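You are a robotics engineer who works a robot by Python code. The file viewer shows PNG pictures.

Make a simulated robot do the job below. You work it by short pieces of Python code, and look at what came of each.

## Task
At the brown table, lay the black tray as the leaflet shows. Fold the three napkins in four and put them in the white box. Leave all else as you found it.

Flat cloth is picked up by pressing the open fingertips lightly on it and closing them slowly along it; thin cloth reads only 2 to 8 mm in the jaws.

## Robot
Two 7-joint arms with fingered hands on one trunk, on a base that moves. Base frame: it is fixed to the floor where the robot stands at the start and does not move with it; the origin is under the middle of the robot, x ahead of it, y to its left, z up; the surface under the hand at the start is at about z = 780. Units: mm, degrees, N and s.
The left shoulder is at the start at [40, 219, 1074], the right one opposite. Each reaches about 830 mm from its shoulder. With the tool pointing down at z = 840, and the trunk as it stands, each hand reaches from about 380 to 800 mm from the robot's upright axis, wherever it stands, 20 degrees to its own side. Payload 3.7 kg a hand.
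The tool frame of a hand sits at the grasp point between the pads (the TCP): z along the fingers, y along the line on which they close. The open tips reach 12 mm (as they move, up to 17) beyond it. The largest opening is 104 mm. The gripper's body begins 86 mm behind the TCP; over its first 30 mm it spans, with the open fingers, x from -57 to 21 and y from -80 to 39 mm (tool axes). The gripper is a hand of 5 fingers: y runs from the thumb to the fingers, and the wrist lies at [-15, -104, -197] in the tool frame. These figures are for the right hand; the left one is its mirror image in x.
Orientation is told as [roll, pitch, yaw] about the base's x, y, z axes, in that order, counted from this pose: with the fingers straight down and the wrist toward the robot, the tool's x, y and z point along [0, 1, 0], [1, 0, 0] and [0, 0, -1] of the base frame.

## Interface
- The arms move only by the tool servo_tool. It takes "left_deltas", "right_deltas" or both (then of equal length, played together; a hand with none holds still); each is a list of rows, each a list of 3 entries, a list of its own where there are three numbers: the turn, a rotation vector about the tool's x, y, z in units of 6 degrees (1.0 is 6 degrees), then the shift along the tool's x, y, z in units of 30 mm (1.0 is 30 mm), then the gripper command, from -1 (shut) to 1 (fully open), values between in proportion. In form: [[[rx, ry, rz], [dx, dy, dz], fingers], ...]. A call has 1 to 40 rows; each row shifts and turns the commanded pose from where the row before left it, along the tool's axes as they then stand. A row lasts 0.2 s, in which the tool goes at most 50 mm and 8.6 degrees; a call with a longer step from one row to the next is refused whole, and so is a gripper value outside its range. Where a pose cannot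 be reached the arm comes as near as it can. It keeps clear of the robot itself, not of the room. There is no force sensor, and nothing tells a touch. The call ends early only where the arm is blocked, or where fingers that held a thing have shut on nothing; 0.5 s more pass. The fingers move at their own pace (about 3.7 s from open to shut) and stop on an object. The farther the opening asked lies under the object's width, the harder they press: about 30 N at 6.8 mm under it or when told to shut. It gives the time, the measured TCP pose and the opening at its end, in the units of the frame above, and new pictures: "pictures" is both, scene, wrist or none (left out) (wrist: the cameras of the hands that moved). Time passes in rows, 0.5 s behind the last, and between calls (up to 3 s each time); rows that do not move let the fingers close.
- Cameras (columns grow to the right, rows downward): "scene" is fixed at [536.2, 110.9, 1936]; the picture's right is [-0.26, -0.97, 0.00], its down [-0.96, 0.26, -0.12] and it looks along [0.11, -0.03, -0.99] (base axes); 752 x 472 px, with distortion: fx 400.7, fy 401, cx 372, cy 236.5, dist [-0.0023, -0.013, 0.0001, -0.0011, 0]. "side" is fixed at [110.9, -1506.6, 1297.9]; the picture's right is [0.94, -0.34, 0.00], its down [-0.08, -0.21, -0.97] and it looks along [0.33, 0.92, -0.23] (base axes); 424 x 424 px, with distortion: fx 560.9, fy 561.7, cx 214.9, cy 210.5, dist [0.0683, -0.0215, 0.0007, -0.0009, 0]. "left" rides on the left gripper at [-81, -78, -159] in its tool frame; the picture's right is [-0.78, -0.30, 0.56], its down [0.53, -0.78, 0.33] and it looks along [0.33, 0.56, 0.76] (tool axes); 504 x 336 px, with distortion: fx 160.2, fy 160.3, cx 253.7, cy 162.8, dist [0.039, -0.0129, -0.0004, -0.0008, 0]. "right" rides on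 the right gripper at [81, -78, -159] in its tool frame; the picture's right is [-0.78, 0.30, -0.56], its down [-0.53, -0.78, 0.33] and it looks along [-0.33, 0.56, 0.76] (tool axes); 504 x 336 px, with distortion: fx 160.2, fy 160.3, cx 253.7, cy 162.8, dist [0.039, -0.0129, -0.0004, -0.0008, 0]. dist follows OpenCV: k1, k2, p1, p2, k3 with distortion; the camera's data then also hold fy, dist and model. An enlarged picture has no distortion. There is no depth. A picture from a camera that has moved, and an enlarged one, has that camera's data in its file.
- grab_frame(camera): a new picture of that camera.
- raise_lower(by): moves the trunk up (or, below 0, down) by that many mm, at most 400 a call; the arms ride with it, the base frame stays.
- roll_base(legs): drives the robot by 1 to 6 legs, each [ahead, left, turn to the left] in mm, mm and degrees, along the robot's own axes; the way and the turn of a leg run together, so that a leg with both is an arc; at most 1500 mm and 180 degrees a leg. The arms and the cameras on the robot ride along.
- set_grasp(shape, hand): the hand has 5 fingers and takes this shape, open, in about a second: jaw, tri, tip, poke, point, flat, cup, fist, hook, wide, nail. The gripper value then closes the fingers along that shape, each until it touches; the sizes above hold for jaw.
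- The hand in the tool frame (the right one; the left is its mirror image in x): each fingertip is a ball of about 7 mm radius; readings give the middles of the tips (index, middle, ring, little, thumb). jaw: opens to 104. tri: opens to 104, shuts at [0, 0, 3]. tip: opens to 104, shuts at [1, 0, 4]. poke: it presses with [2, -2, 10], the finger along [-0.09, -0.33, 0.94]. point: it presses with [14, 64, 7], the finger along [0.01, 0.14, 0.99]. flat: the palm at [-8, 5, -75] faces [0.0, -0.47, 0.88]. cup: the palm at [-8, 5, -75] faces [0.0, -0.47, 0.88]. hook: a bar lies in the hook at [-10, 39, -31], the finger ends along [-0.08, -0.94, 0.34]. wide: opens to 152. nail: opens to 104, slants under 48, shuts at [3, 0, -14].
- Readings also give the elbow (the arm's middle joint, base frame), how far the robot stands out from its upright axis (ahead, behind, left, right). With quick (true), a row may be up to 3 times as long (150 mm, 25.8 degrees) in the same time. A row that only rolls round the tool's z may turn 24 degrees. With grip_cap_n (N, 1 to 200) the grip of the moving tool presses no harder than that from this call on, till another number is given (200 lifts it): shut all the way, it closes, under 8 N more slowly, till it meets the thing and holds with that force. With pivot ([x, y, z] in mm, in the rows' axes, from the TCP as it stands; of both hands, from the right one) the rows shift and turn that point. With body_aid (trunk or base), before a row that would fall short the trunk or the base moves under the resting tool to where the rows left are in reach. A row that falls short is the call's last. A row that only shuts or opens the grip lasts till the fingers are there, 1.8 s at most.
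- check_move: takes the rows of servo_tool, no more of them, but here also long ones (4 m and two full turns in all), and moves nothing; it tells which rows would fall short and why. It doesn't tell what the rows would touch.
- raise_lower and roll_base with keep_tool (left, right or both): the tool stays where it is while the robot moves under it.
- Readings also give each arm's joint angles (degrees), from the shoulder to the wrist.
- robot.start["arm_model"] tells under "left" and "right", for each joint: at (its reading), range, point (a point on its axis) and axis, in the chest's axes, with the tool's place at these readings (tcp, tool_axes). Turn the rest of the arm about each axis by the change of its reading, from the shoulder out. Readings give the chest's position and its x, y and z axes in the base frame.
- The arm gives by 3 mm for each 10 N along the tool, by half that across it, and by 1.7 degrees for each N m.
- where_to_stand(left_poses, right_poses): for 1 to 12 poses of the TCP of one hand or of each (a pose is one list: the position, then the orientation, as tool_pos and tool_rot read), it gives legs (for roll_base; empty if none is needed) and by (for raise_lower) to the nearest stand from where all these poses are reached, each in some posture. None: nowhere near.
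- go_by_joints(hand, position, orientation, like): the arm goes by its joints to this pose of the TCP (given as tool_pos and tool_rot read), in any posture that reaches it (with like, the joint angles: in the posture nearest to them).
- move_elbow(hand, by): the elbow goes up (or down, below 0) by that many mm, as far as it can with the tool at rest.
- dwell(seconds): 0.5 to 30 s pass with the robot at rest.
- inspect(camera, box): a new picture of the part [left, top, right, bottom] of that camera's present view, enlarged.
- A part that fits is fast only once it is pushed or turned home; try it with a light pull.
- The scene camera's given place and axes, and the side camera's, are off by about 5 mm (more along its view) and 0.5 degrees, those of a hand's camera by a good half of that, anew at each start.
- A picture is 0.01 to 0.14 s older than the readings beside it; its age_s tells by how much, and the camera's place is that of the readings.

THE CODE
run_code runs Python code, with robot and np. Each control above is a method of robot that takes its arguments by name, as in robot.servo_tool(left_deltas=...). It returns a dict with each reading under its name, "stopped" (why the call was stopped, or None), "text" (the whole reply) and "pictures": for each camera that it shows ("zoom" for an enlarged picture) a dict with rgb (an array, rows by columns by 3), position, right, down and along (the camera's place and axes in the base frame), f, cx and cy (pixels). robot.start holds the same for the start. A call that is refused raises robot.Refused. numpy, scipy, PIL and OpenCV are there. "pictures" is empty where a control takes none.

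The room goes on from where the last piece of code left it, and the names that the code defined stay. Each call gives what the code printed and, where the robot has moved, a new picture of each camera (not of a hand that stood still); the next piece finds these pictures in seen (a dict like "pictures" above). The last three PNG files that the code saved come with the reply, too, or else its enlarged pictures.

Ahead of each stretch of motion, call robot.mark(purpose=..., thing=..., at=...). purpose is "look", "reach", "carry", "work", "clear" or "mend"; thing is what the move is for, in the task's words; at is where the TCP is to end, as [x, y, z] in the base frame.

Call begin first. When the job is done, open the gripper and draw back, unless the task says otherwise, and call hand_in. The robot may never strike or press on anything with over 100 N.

Request:
begin()

```text
The code runs in /workdir/runs/start0.
t: 0.0
left_tool_pos: [416.9, 404.9, 1012.6]
left_tool_rot: [-0.1, -0.5, 0.0]
left_grip_width: 103.7
left_shape: jaw
left_fingertips: [[-6.0, 58.0, 2.9], [10.6, 59.5, 3.8], [28.1, 60.5, 0.5], [42.6, 57.6, -19.0], [0.1, -59.1, 1.8]]
left_joint angles: [41.3, 76.3, -5.0, 115.1, 77.2, -94.7, 25.7]
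left_elbow: [106.0, 527.0, 1029.0]
right_tool_pos: [486.5, -3.3, 1027.2]
right_tool_rot: [-0.3, 0.1, -0.3]
right_grip_width: 103.7
right_shape: jaw
right_fingertips: [[6.2, 57.7, 3.1], [-10.6, 59.5, 4.5], [-28.1, 59.0, -0.3], [-43.3, 57.8, -18.8], [-0.9, -59.0, 1.8]]
right_joint angles: [104.9, 18.4, -79.0, 100.0, -110.2, 97.3, -101.5]
right_elbow: [336.1, -300.8, 1155.9]
trunk travel left (down, up): [-311.0, 160.0]
robot x, y, heading: [1.6, -0.7, -0.2]
stands out: [560.0, 390.0, 600.0, 360.0]
chest position: [1.6, 2.0, 1073.3]
chest axes: [[1.0, 0.0, -0.0014], [0.0, 1.0, -0.0018], [0.0014, 0.0018, 1.0]]
at 0 s; pictures: scene, right, left, side
```

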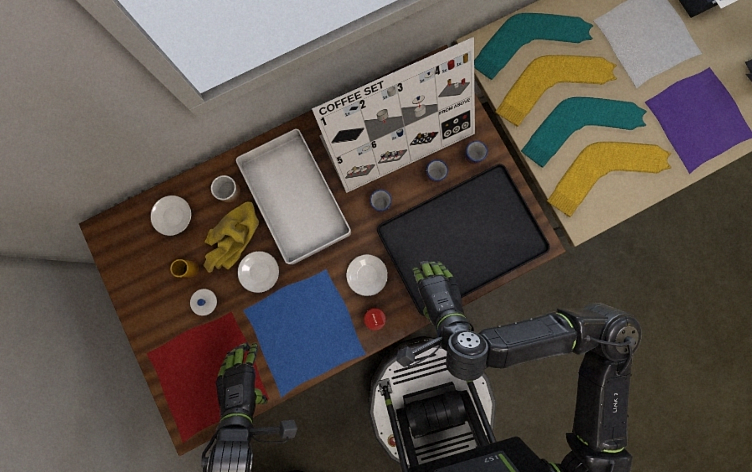

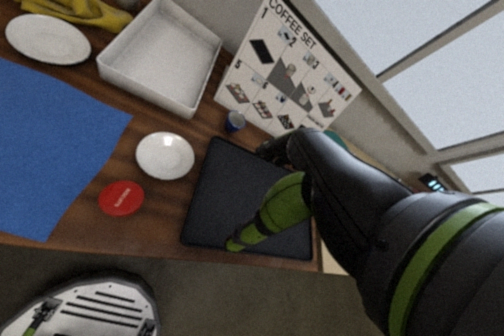

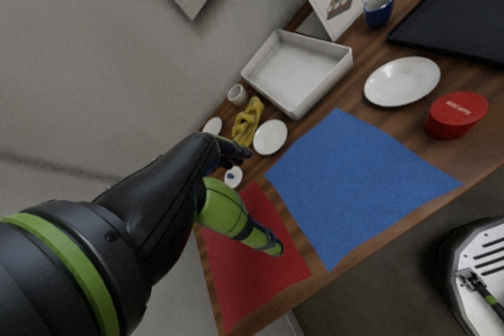

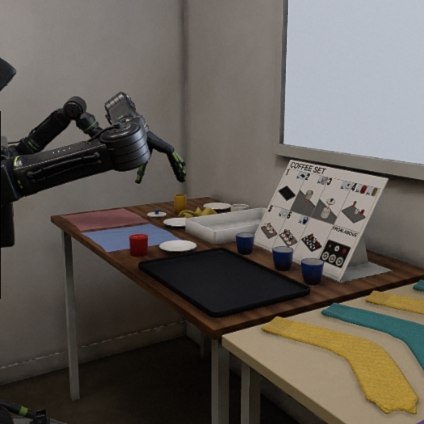

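```python
from PIL import Image
import cv2
def sv(p,name,scale=1):
    im=Image.fromarray(p['rgb'] if isinstance(p,dict) else p)
    if scale!=1: im=im.resize((int(im.width*scale),int(im.height*scale)),Image.LANCZOS)
    im.save(name)
print(robot.start.keys())
print({k:(v if k!='rgb' else v.shape) for k,v in robot.start['pictures']['scene'].items()})
r=robot.inspect(camera='scene',box=[305,30,495,200])
print(r['text'])
z=r['pictures']['zoom']; print({k:(v if k!='rgb' else v.shape) for k,v in z.items()})
sv(z,'a.png')
r=robot.inspect(camera='side',box=[250,150,400,290]); sv(r['pictures']['zoom'],'b.png')
r=robot.inspect(camera='right',box=[205,0,370,140]); sv(r['pictures']['zoom'],'c.png')
print(robot.start['arm_model'])
```

```text
dict_keys(['stopped', 'text', 't', 'left_tool_pos', 'left_tool_rot', 'left_grip_width', 'left_shape', 'left_fingertips', 'left_joint angles', 'left_elbow', 'right_tool_pos', 'right_tool_rot', 'right_grip_width', 'right_shape', 'right_fingertips', 'right_joint angles', 'right_elbow', 'trunk travel left (down, up)', 'robot x, y, heading', 'stands out', 'chest position', 'chest axes', 'pictures', 'arm_model'])
{'position': array([ 536.2,  110.9, 1936. ]), 'right': array([-0.2587, -0.966 ,  0.    ]), 'down': array([-0.9592,  0.2569, -0.1179]), 'along': array([ 0.1138, -0.0305, -0.993 ]), 'f': 400.7, 'cx': 372.0, 'cy': 236.5, 'fy': 401.0, 'dist': array([-0.0023, -0.013 ,  0.0001, -0.0011,  0.    ]), 'model': 'radial', 'age_s': 0.063, 'rgb': (472, 752, 3)}
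2.77 times; it has an f, cx and cy of its own
{'position': array([ 536.2,  110.9, 1936. ]), 'right': array([-0.2587, -0.966 ,  0.    ]), 'down': array([-0.9592,  0.2569, -0.1179]), 'along': array([ 0.1138, -0.0305, -0.993 ]), 'f': 1108.1, 'cx': 297.7, 'cy': 572.3, 'age_s': 0.063, 'rgb': (472, 752, 3)}
{'left': {'at': [41.29, 76.33, -5.01, 115.11, 77.15, -94.72, 25.66], 'range': [[-66.0, 170.0], [-23.0, 147.0], [-147.0, 147.0], [2.0, 144.0], [-164.0, 164.0], [-115.0, 115.0], [-172.0, 172.0]], 'point': [[38.6, 148.7, 0.9], [38.6, 217.2, 1.0], [53.4, 309.7, -15.7], [104.2, 525.1, -42.8], [175.8, 502.0, 16.5], [307.5, 416.0, 138.6], [341.1, 416.0, 95.0]], 'axis': [[0.0, -1.0, -0.0018], [0.7505, -0.0012, 0.6608], [-0.1562, -0.972, 0.1756], [0.5741, -0.234, -0.7846], [-0.6615, 0.4322, -0.6129], [-0.3427, -0.9011, -0.2655], [-0.6103, -0.0012, 0.7922]], 'slides': [False, False, False, False, False, False, False], 'tcp': [414.0, 401.3, -57.6], 'tool_axes': [[-0.0003, 1.0, 0.0014], [0.9999, 0.0003, 0.0107], [0.0107, 0.0014, -0.9999]]}, 'right': {'at': [104.85, 18.39, -79.02, 99.97, -110.19, 97.26, -101.52], 'range': [[-66.0, 170.0], [-23.0, 147.0], [-147.0, 147.0], [2.0, 144.0], [-164.0, 164.0], [-115.0, 115.0], [-172.0, 172.0]], 'point': [[38.6, -152.6, 0.4], [38.6, -221.1, 0.2], [125.8, -251.1, 23.5], [334.4, -302.7, 82.9], [361.6, -214.6, 109.2], [379.0, -21.1, 152.8], [412.1, -21.4, 108.9]], 'axis': [[0.0, -1.0, -0.0018], [0.2576, 0.0017, -0.9663], [0.9169, -0.3159, 0.2439], [-0.3109, -0.1824, 0.9328], [0.0877, 0.9717, 0.2193], [-0.7809, 0.2037, -0.5905], [0.6024, -0.0043, -0.7982]], 'slides': [False, False, False, False, False, False, False], 'tcp': [483.7, -6.9, -44.3], 'tool_axes': [[0.0058, 1.0, -0.001], [1.0, -0.0058, 0.0007], [0.0007, -0.001, -1.0]]}}
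at 0 s; pictures: a.png, b.png, c.png
```

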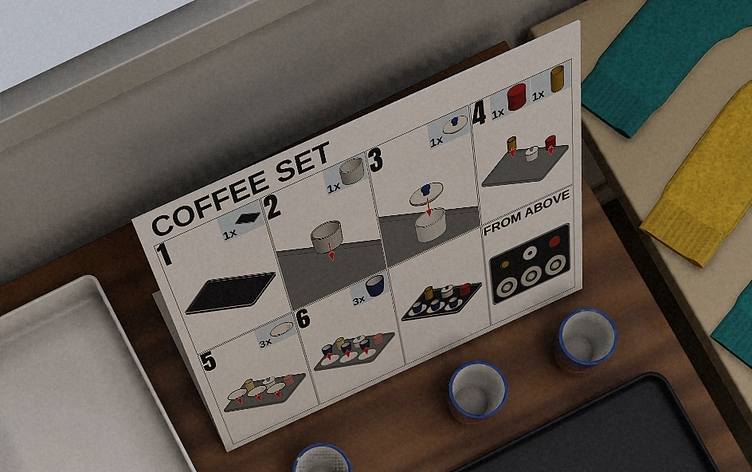

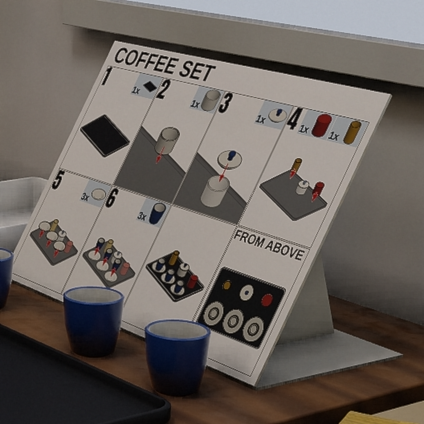

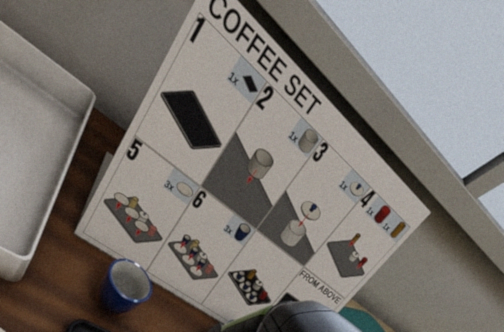

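```python
def zoom(cam,box,name=None,scale=1):
    z=robot.inspect(camera=cam,box=box)['pictures']['zoom']
    if name: sv(z,name,scale)
    return z
z1=zoom('scene',[400,85,490,160],'a.png',2)
z2=zoom('scene',[400,40,490,115],'b.png',2)
z3=zoom('scene',[330,120,420,195],'c.png',2)
```

```text
at 0 s; pictures: a.png, b.png, c.png
```

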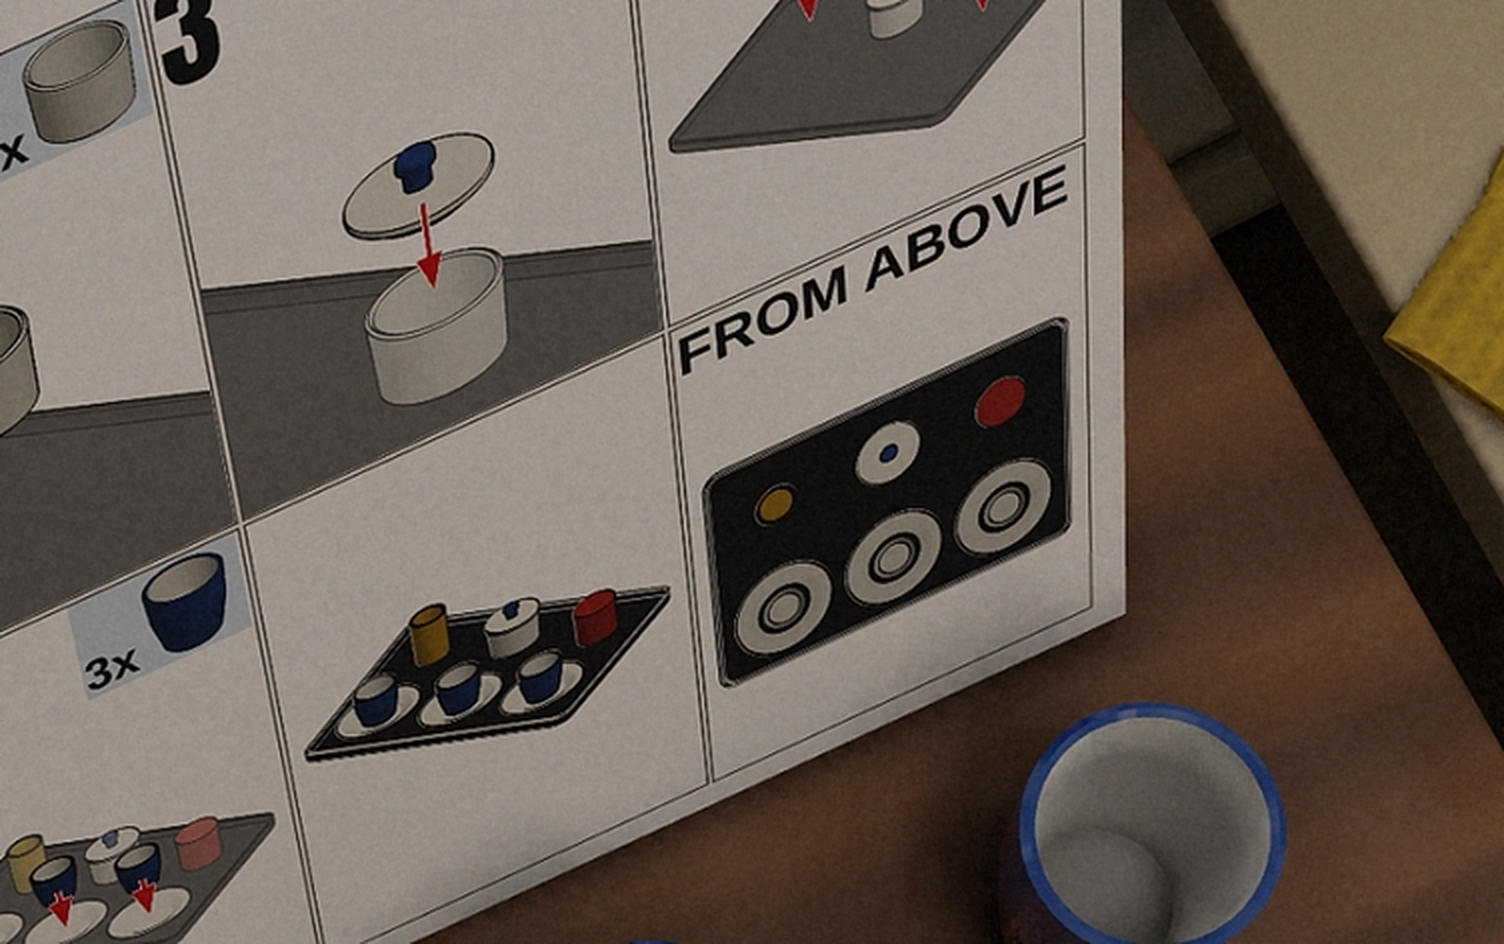

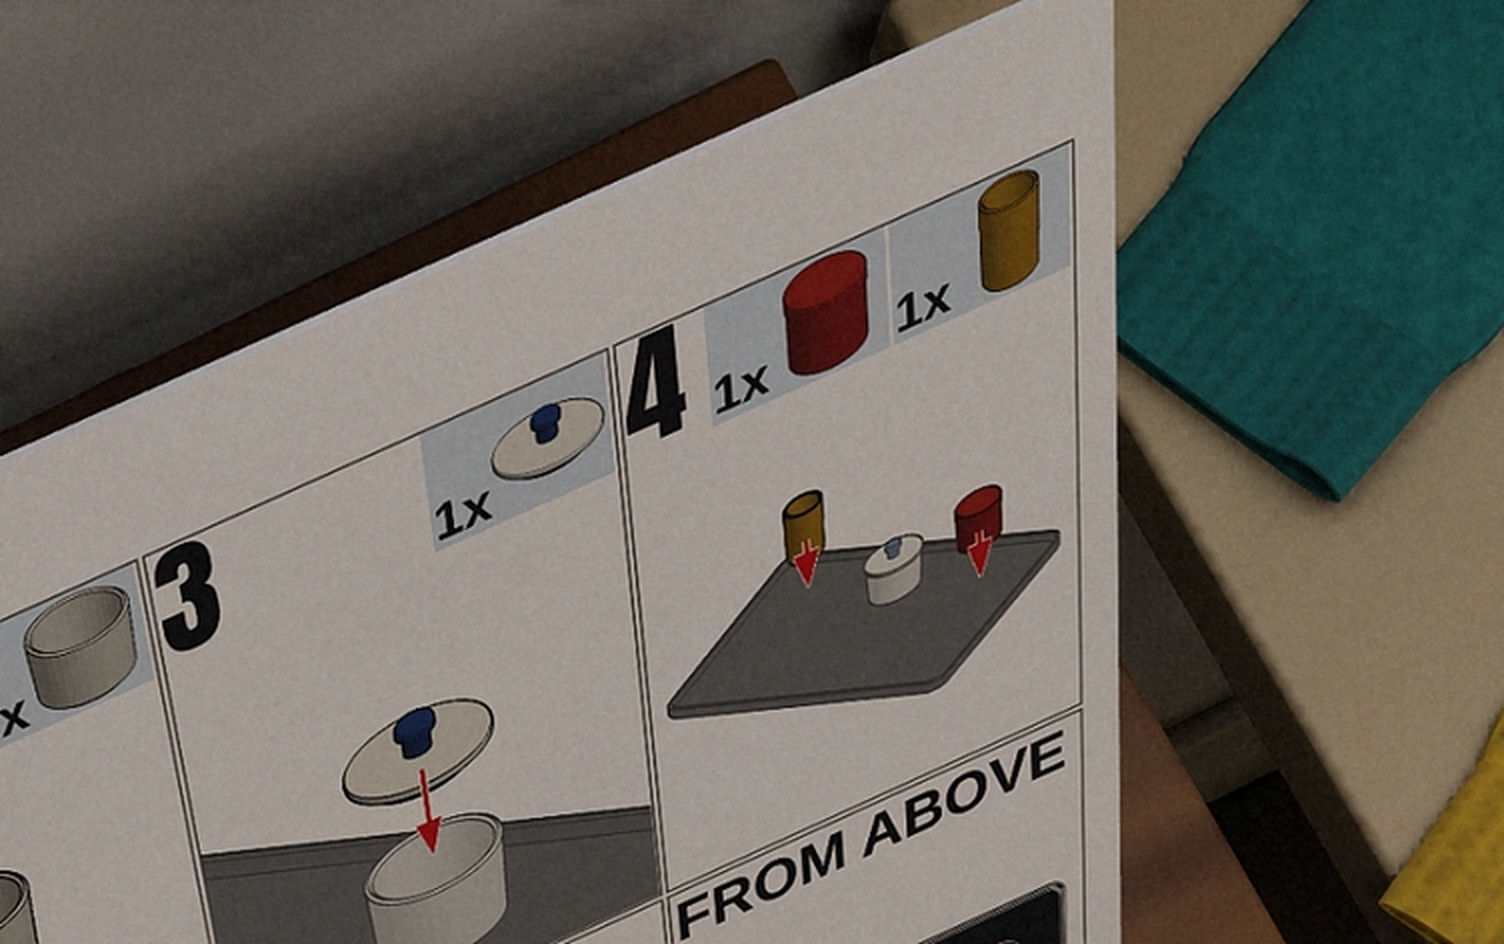

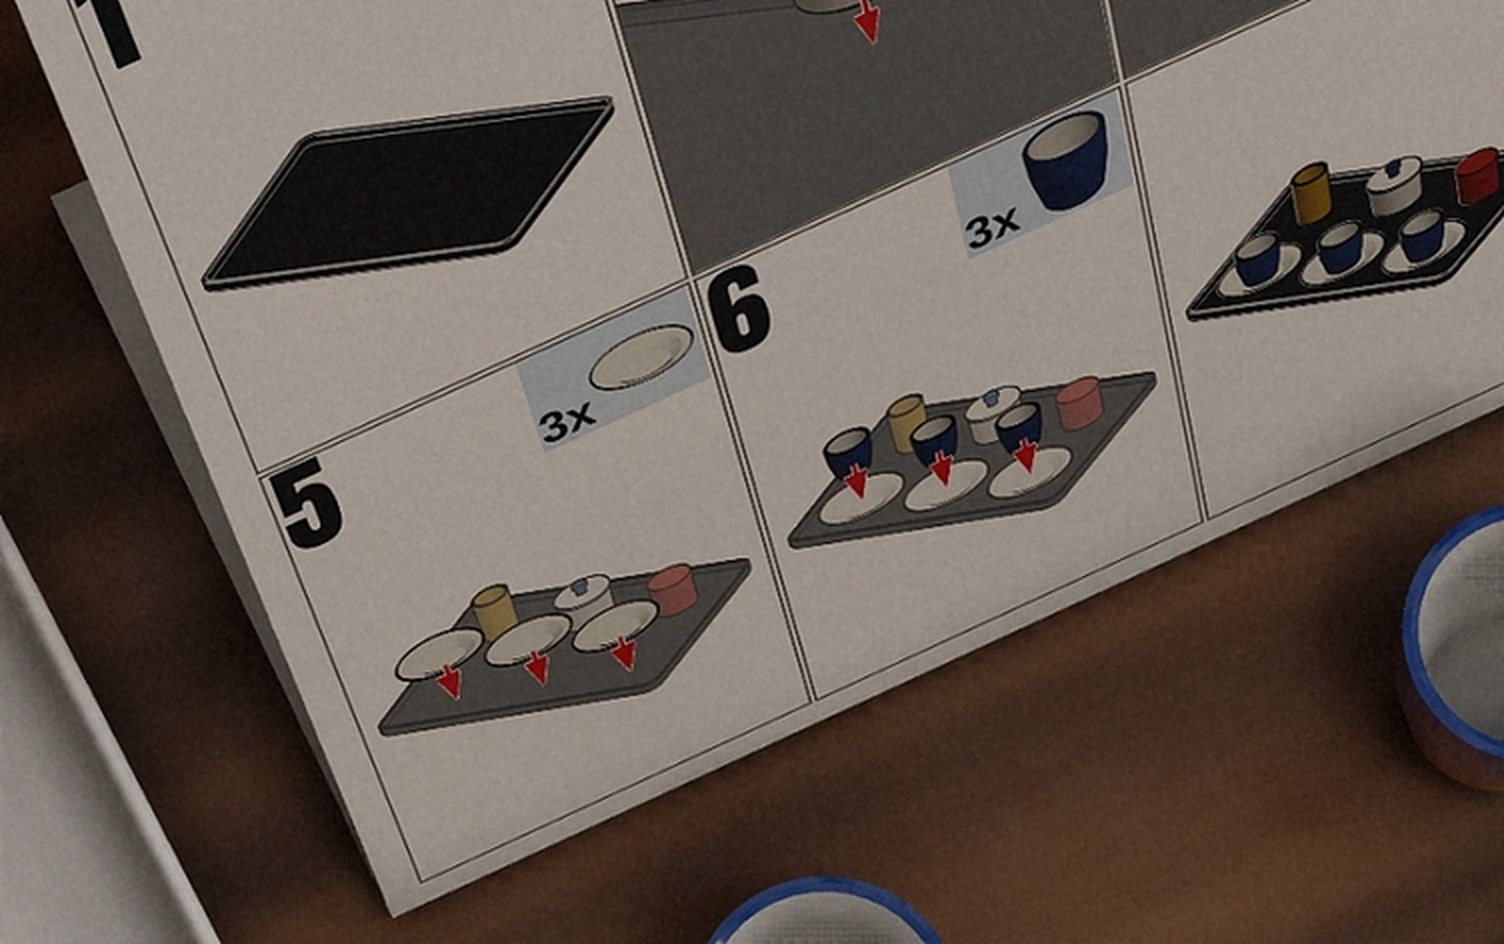

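```python
z4=zoom('scene',[130,160,310,330],'a.png',2)
z5=zoom('scene',[320,150,570,340],'b.png',2)
z6=zoom('scene',[130,260,400,460],'c.png',2)
```

```text
at 0 s; pictures: a.png, b.png, c.png
```

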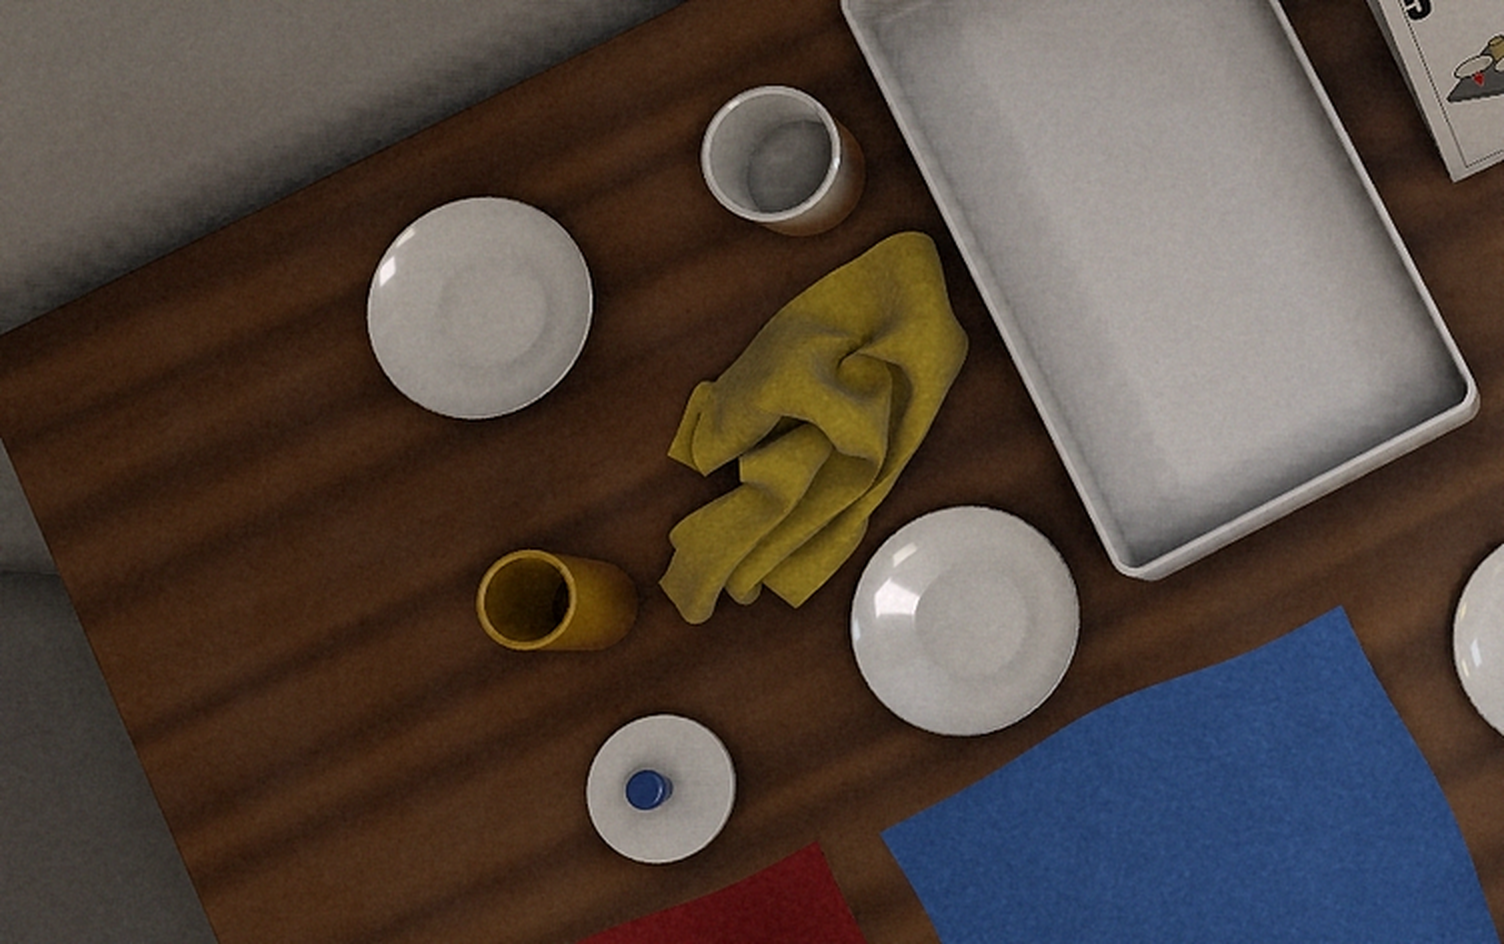

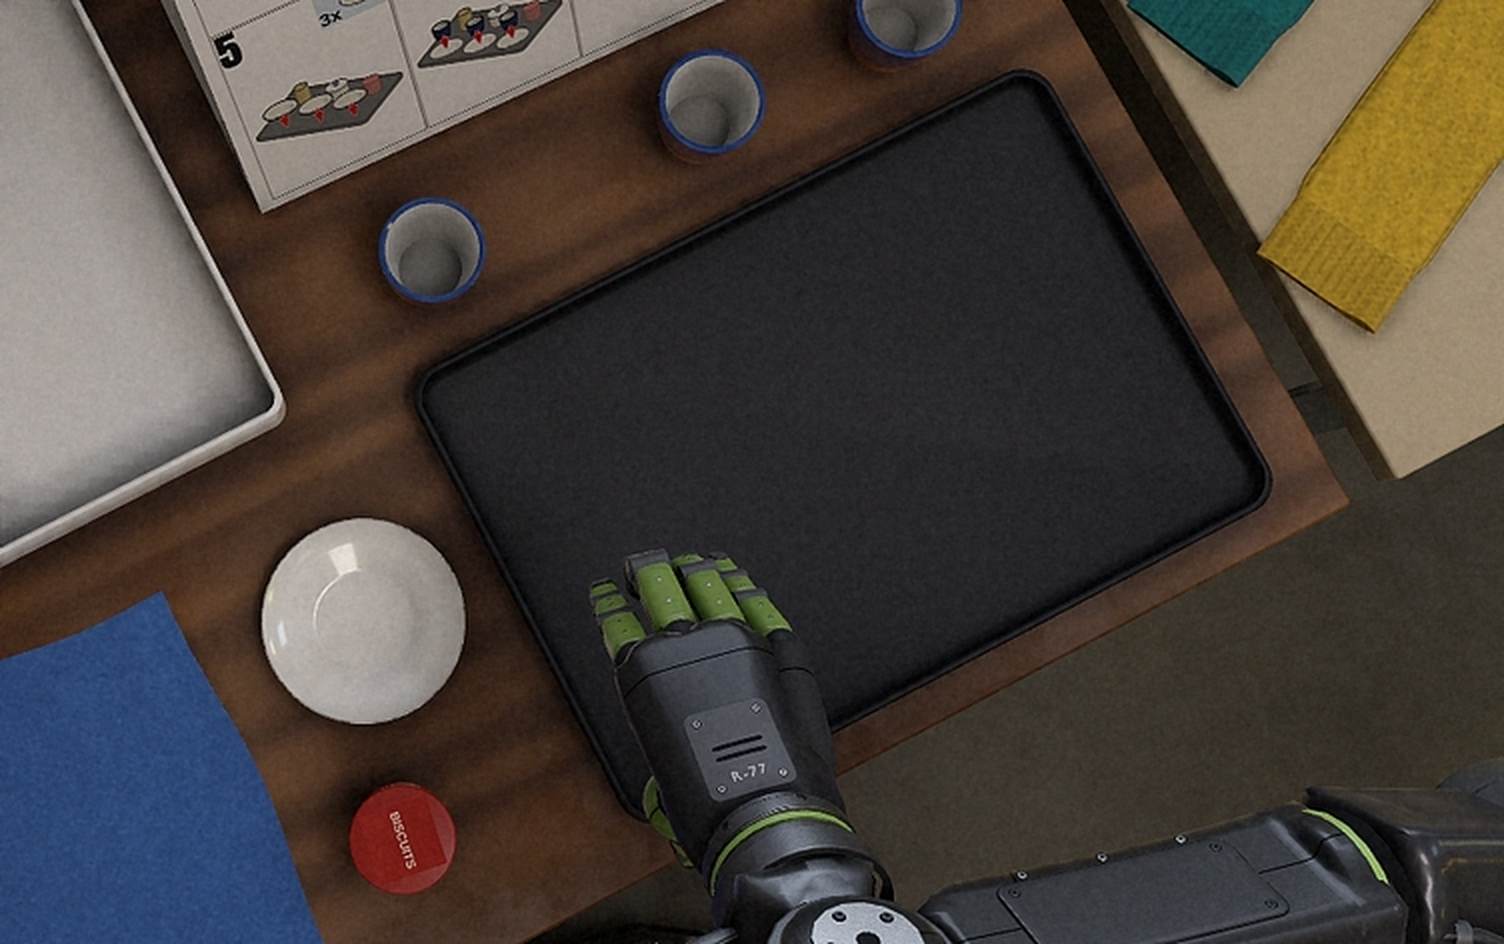

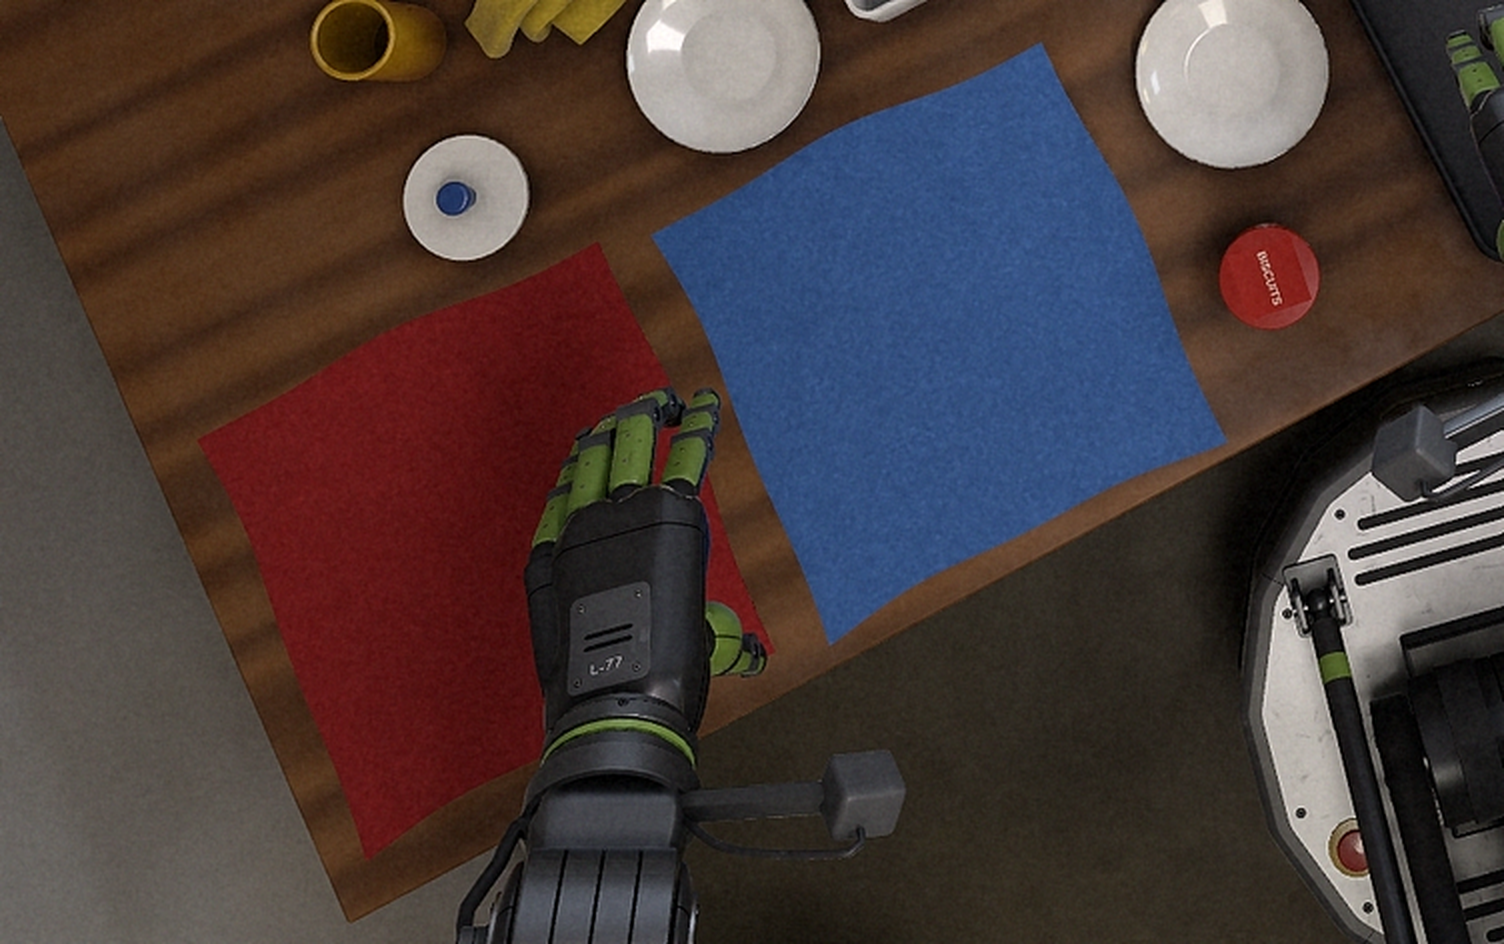

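```python
s1=zoom('side',[130,170,260,260],'a.png',2.5)
s2=zoom('side',[110,200,220,290],'b.png',2.5)
s3=zoom('side',[220,210,340,320],'c.png',2.5)
```

```text
at 0 s; pictures: a.png, b.png, c.png
```

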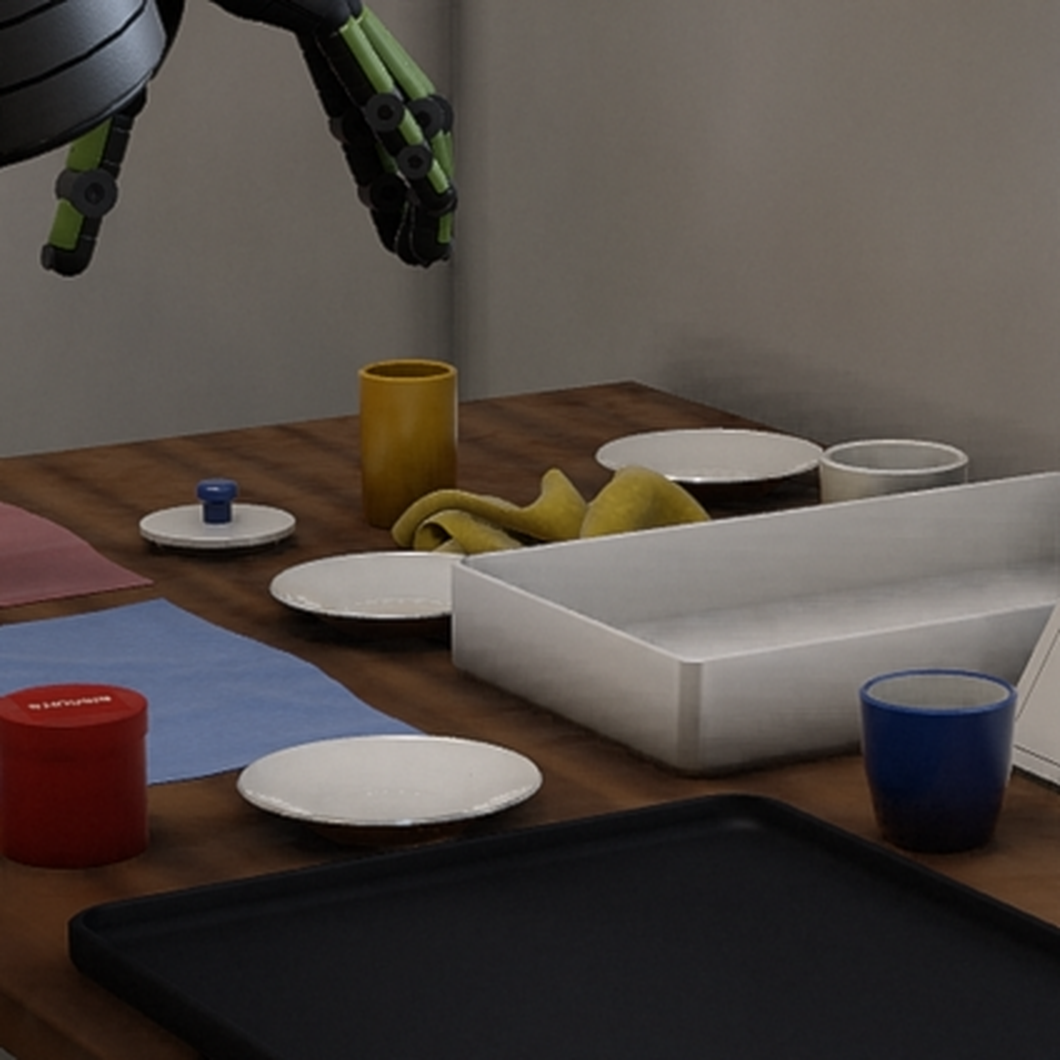

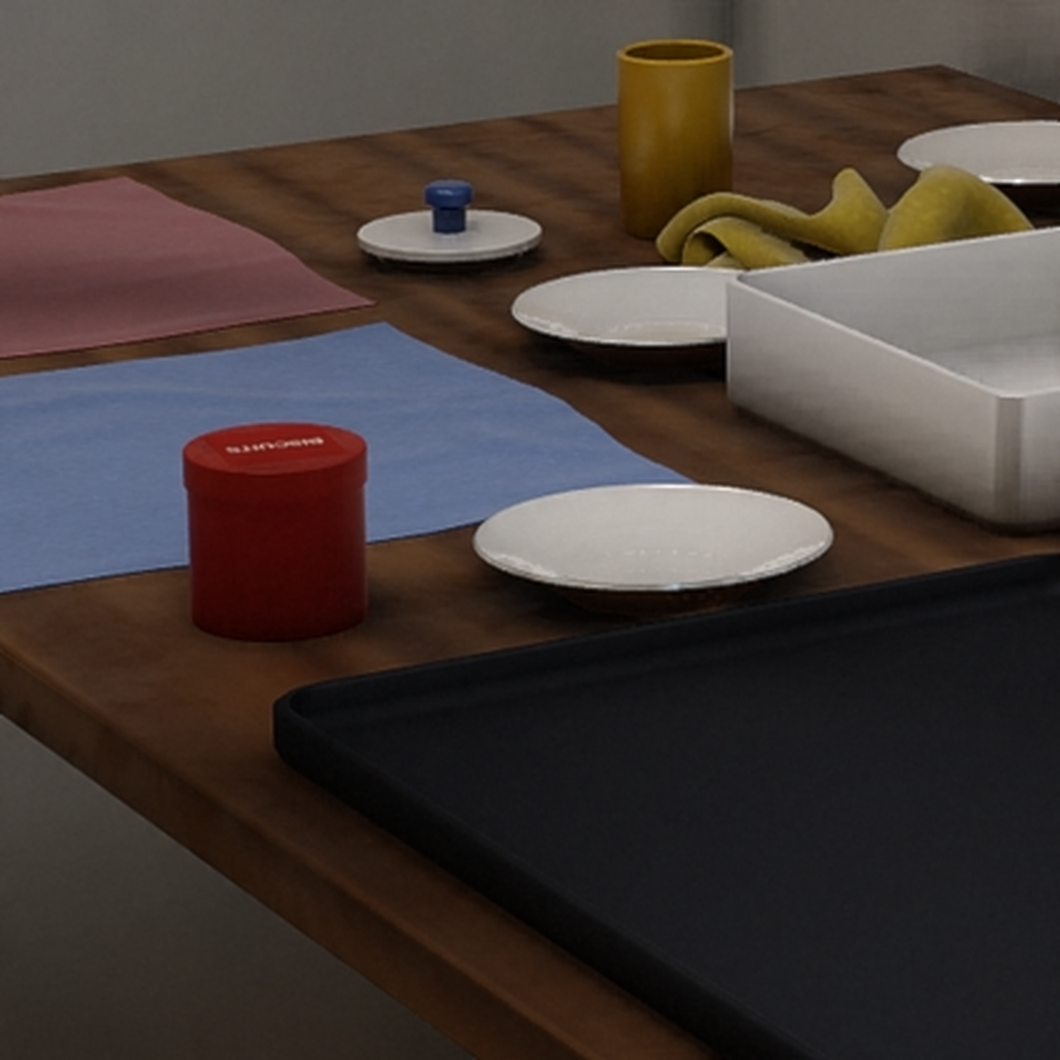

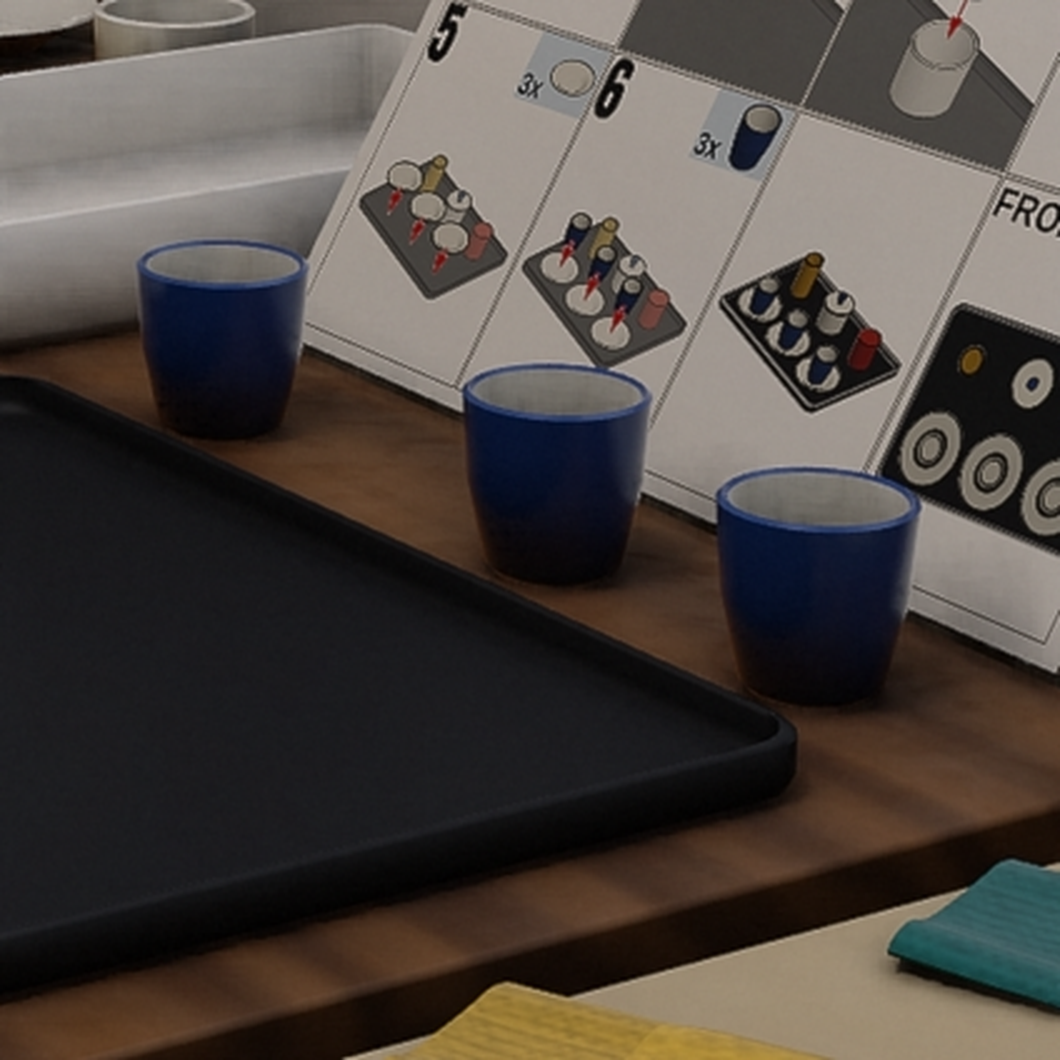

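```python
from scipy.spatial.transform import Rotation as Rot
from scipy.optimize import least_squares
np.set_printoptions(precision=1,suppress=True,linewidth=150)
def Kd(p):
    K=np.array([[p['f'],0,p['cx']],[0,p.get('fy',p['f']),p['cy']],[0,0,1.]]); d=np.array(p.get('dist',np.zeros(5)),float)
    return K,d
def Rc(p): return np.array([p['right'],p['down'],p['along']],float)
def ray(p,uv,s=1):
    K,d=Kd(p); uv=(np.array(uv,float)+.5)/s-.5
    n=cv2.undistortPoints(uv.reshape(-1,1,2),K,d).reshape(-1,2)
    v=np.c_[n,np.ones(len(n))]@Rc(p); v/=np.linalg.norm(v,axis=1)[:,None]
    return v if uv.ndim>1 else v[0]
def onz(p,uv,z,s=1):
    v=ray(p,uv,s); o=np.array(p['position'],float)
    t=(z-o[2])/v[...,2]
    return o+v*np.asarray(t)[...,None]
def proj(p,X,s=1):
    K,d=Kd(p); X=np.array(X,float); c=(X.reshape(-1,3)-p['position'])@Rc(p).T
    uv=cv2.projectPoints(c,np.zeros(3),np.zeros(3),K,d)[0].reshape(-1,2)
    uv=(uv+.5)*s-.5
    return uv if X.ndim>1 else uv[0]
def tri(*obs):
    A=np.zeros((3,3));b=np.zeros(3);L=[]
    for p,uv,s in obs:
        v=ray(p,uv,s);M=np.eye(3)-np.outer(v,v);A+=M;b+=M@p['position'];L.append((M,p['position']))
    X=np.linalg.solve(A,b)
    return X,[round(float(np.linalg.norm(M@(X-o))),1) for M,o in L]
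print('red corner',tri((z6,(598,241),2),(s2,(376,303),2.5)))
print('blue corner',tri((z6,(652,236),2),(s2,(386,322),2.5)))
print('knob',tri((z4,(645,789),2),(s2,(449,187),2.5)))
print('yellow top',tri((z4,(526,599),2),(s2,(674,50),2.5)))
print('tin top',tri((z6,(1269,277),2),(s2,(275,447),2.5)))
print('saucer1',tri((z6,(1232,70),2),(s2,(653,538),2.5)))
print('saucer2',tri((z4,(965,621),2),(s1,(393,586),2.5)))
print('saucer3',tri((z4,(480,307),2),(s1,(711,456),2.5)))
print('bowl',tri((z4,(772,154),2),(s1,(895,458),2.5)))
print('cup1',tri((z5,(432,250),2),(s3,(222,262),2.5)))
print('cup2',tri((z5,(712,101),2),(s3,(557,391),2.5)))
print('box corner',tri((z4,(1474,395),2),(s1,(692,660),2.5)))
print('box corner',tri((z4,(1128,572),2),(s1,(457,562),2.5)))
print('tray corner',tri((z5,(1030,73),2),(s3,(790,722),2.5)))
S0=robot.start['pictures']['scene']; SD0=robot.start['pictures']['side']
print('table corners',onz(S0,[(79,223),(179,455),(565,251),(447,47)],780))
print(onz(z6,(349,921),780,2),onz(z5,(1349,504),780,2),onz(z2,(772,59),780,2))
print('far left', tri((S0,(79,223),1),(s2,(942,65),2.5)))
```

```text
red corner (array([568.1, 517.1, 775.8]), [3.0, 3.0])
blue corner (array([563.4, 484.2, 776.5]), [3.9, 3.9])
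knob (array([614.6, 585.2, 804. ]), [3.4, 3.4])
yellow top (array([715.7, 602.8, 850.1]), [2.9, 2.9])
tin top (array([446. , 127.5, 832.3]), [2.6, 2.6])
saucer1 (array([567.2, 117.8, 792.6]), [2.2, 2.2])
saucer2 (array([654.6, 414.4, 791.3]), [1.6, 1.6])
saucer3 (array([880.9, 622.5, 789.7]), [2.6, 2.6])
bowl (array([909.9, 447.1, 823.4]), [2.4, 2.4])
cup1 (array([756.5,  26.5, 834.8]), [1.7, 1.7])
cup2 (array([ 798.1, -150.1,  834.8]), [1.2, 1.2])
box corner (array([695.7, 131.5, 825.2]), [1.8, 1.8])
box corner (array([655.3, 321. , 824. ]), [3.0, 3.0])
tray corner (array([ 774.8, -345.4,  796.5]), [1.1, 1.1])
table corners [[ 928.8  892.9  780. ]
 [ 223.7  741.1  780. ]
 [ 483.  -454.5  780. ]
 [1176.9 -300.6  780. ]]
[221.9 741.7 780. ] [ 481.4 -454.9  780. ] [1185.1 -301.7  780. ]
far left (array([934.5, 898.7, 770.5]), [2.5, 2.5])
at 0 s; pictures: none, as the robot has not moved
```

```python
TH=np.radians(12.2)
RT=np.array([[np.cos(TH),-np.sin(TH),0],[np.sin(TH),np.cos(TH),0],[0,0,1]])
def B(t): return np.array(t,float)@RT.T     # table axes -> base
def T(b): return np.array(b,float)@RT       # base -> table axes
def ortho(ps,u0,u1,v0,v1,z,res=1.0,grid=50,name=None,gain=1.0,marks=()):
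    us=np.arange(u1,u0,-res); vs=np.arange(v1,v0,-res)
    U,V=np.meshgrid(us,vs,indexing='ij')
    X=B(np.stack([U,V,np.full_like(U,z)],-1).reshape(-1,3))
    out=np.zeros(U.shape+(3,),np.uint8)
    if isinstance(ps,dict): ps=[ps]
    for p in ps:
        c=(X-p['position'])@Rc(p).T
        x=c[:,0]/c[:,2];y=c[:,1]/c[:,2];K,d=Kd(p);r2=x*x+y*y
        k=1+d[0]*r2+d[1]*r2*r2
        xd=x*k+2*d[2]*x*y+d[3]*(r2+2*x*x); yd=y*k+d[2]*(r2+2*y*y)+2*d[3]*x*y
        mx=(K[0,0]*xd+K[0,2]).reshape(U.shape).astype(np.float32);my=(K[1,1]*yd+K[1,2]).reshape(U.shape).astype(np.float32)
        h,w=p['rgb'].shape[:2]
        ok=(mx>=0)&(mx<=w-1)&(my>=0)&(my<=h-1)&((c[:,2]>0)&(r2<4)).reshape(U.shape)
        im=cv2.remap(p['rgb'],mx,my,cv2.INTER_CUBIC); out[ok]=im[ok]
    if gain!=1: out=(255*(out/255.)**(1/gain)).astype(np.uint8)
    raw=out.copy()
    if grid:
        ov=out.copy()
        for u in np.arange(np.ceil(u0/grid)*grid,u1,grid):
            r=int(round((u1-u)/res)); cv2.line(ov,(0,r),(out.shape[1],r),(0,255,255),1)
        for v in np.arange(np.ceil(v0/grid)*grid,v1,grid):
            c=int(round((v1-v)/res)); cv2.line(ov,(c,0),(c,out.shape[0]),(0,255,255),1)
        out=cv2.addWeighted(ov,.25,out,.75,0)
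        for u in np.arange(np.ceil(u0/grid)*grid,u1,grid):
            r=int(round((u1-u)/res)); cv2.putText(out,str(int(u)),(2,r-2),0,.4,(255,255,255),1,cv2.LINE_AA)
        for v in np.arange(np.ceil(v0/grid)*grid,v1,grid):
            c=int(round((v1-v)/res)); cv2.putText(out,str(int(v)),(c+2,12),0,.4,(255,255,255),1,cv2.LINE_AA)
    for m in marks:
        cv2.drawMarker(out,(int(round((v1-m[1])/res)),int(round((u1-m[0])/res))),(255,0,255),cv2.MARKER_CROSS,12,1)
    if name: sv(out,name)
    return raw
_=ortho([S0,z4,z5,z6],250,1250,-700,900,777,1.0,name='a.png',gain=1.4)
zz=zoom('scene',[0,150,250,472],'b.png',2)
zz=zoom('side',[0,150,300,424],'c.png',2)
```

```text
at 0 s; pictures: a.png, b.png, c.png
```

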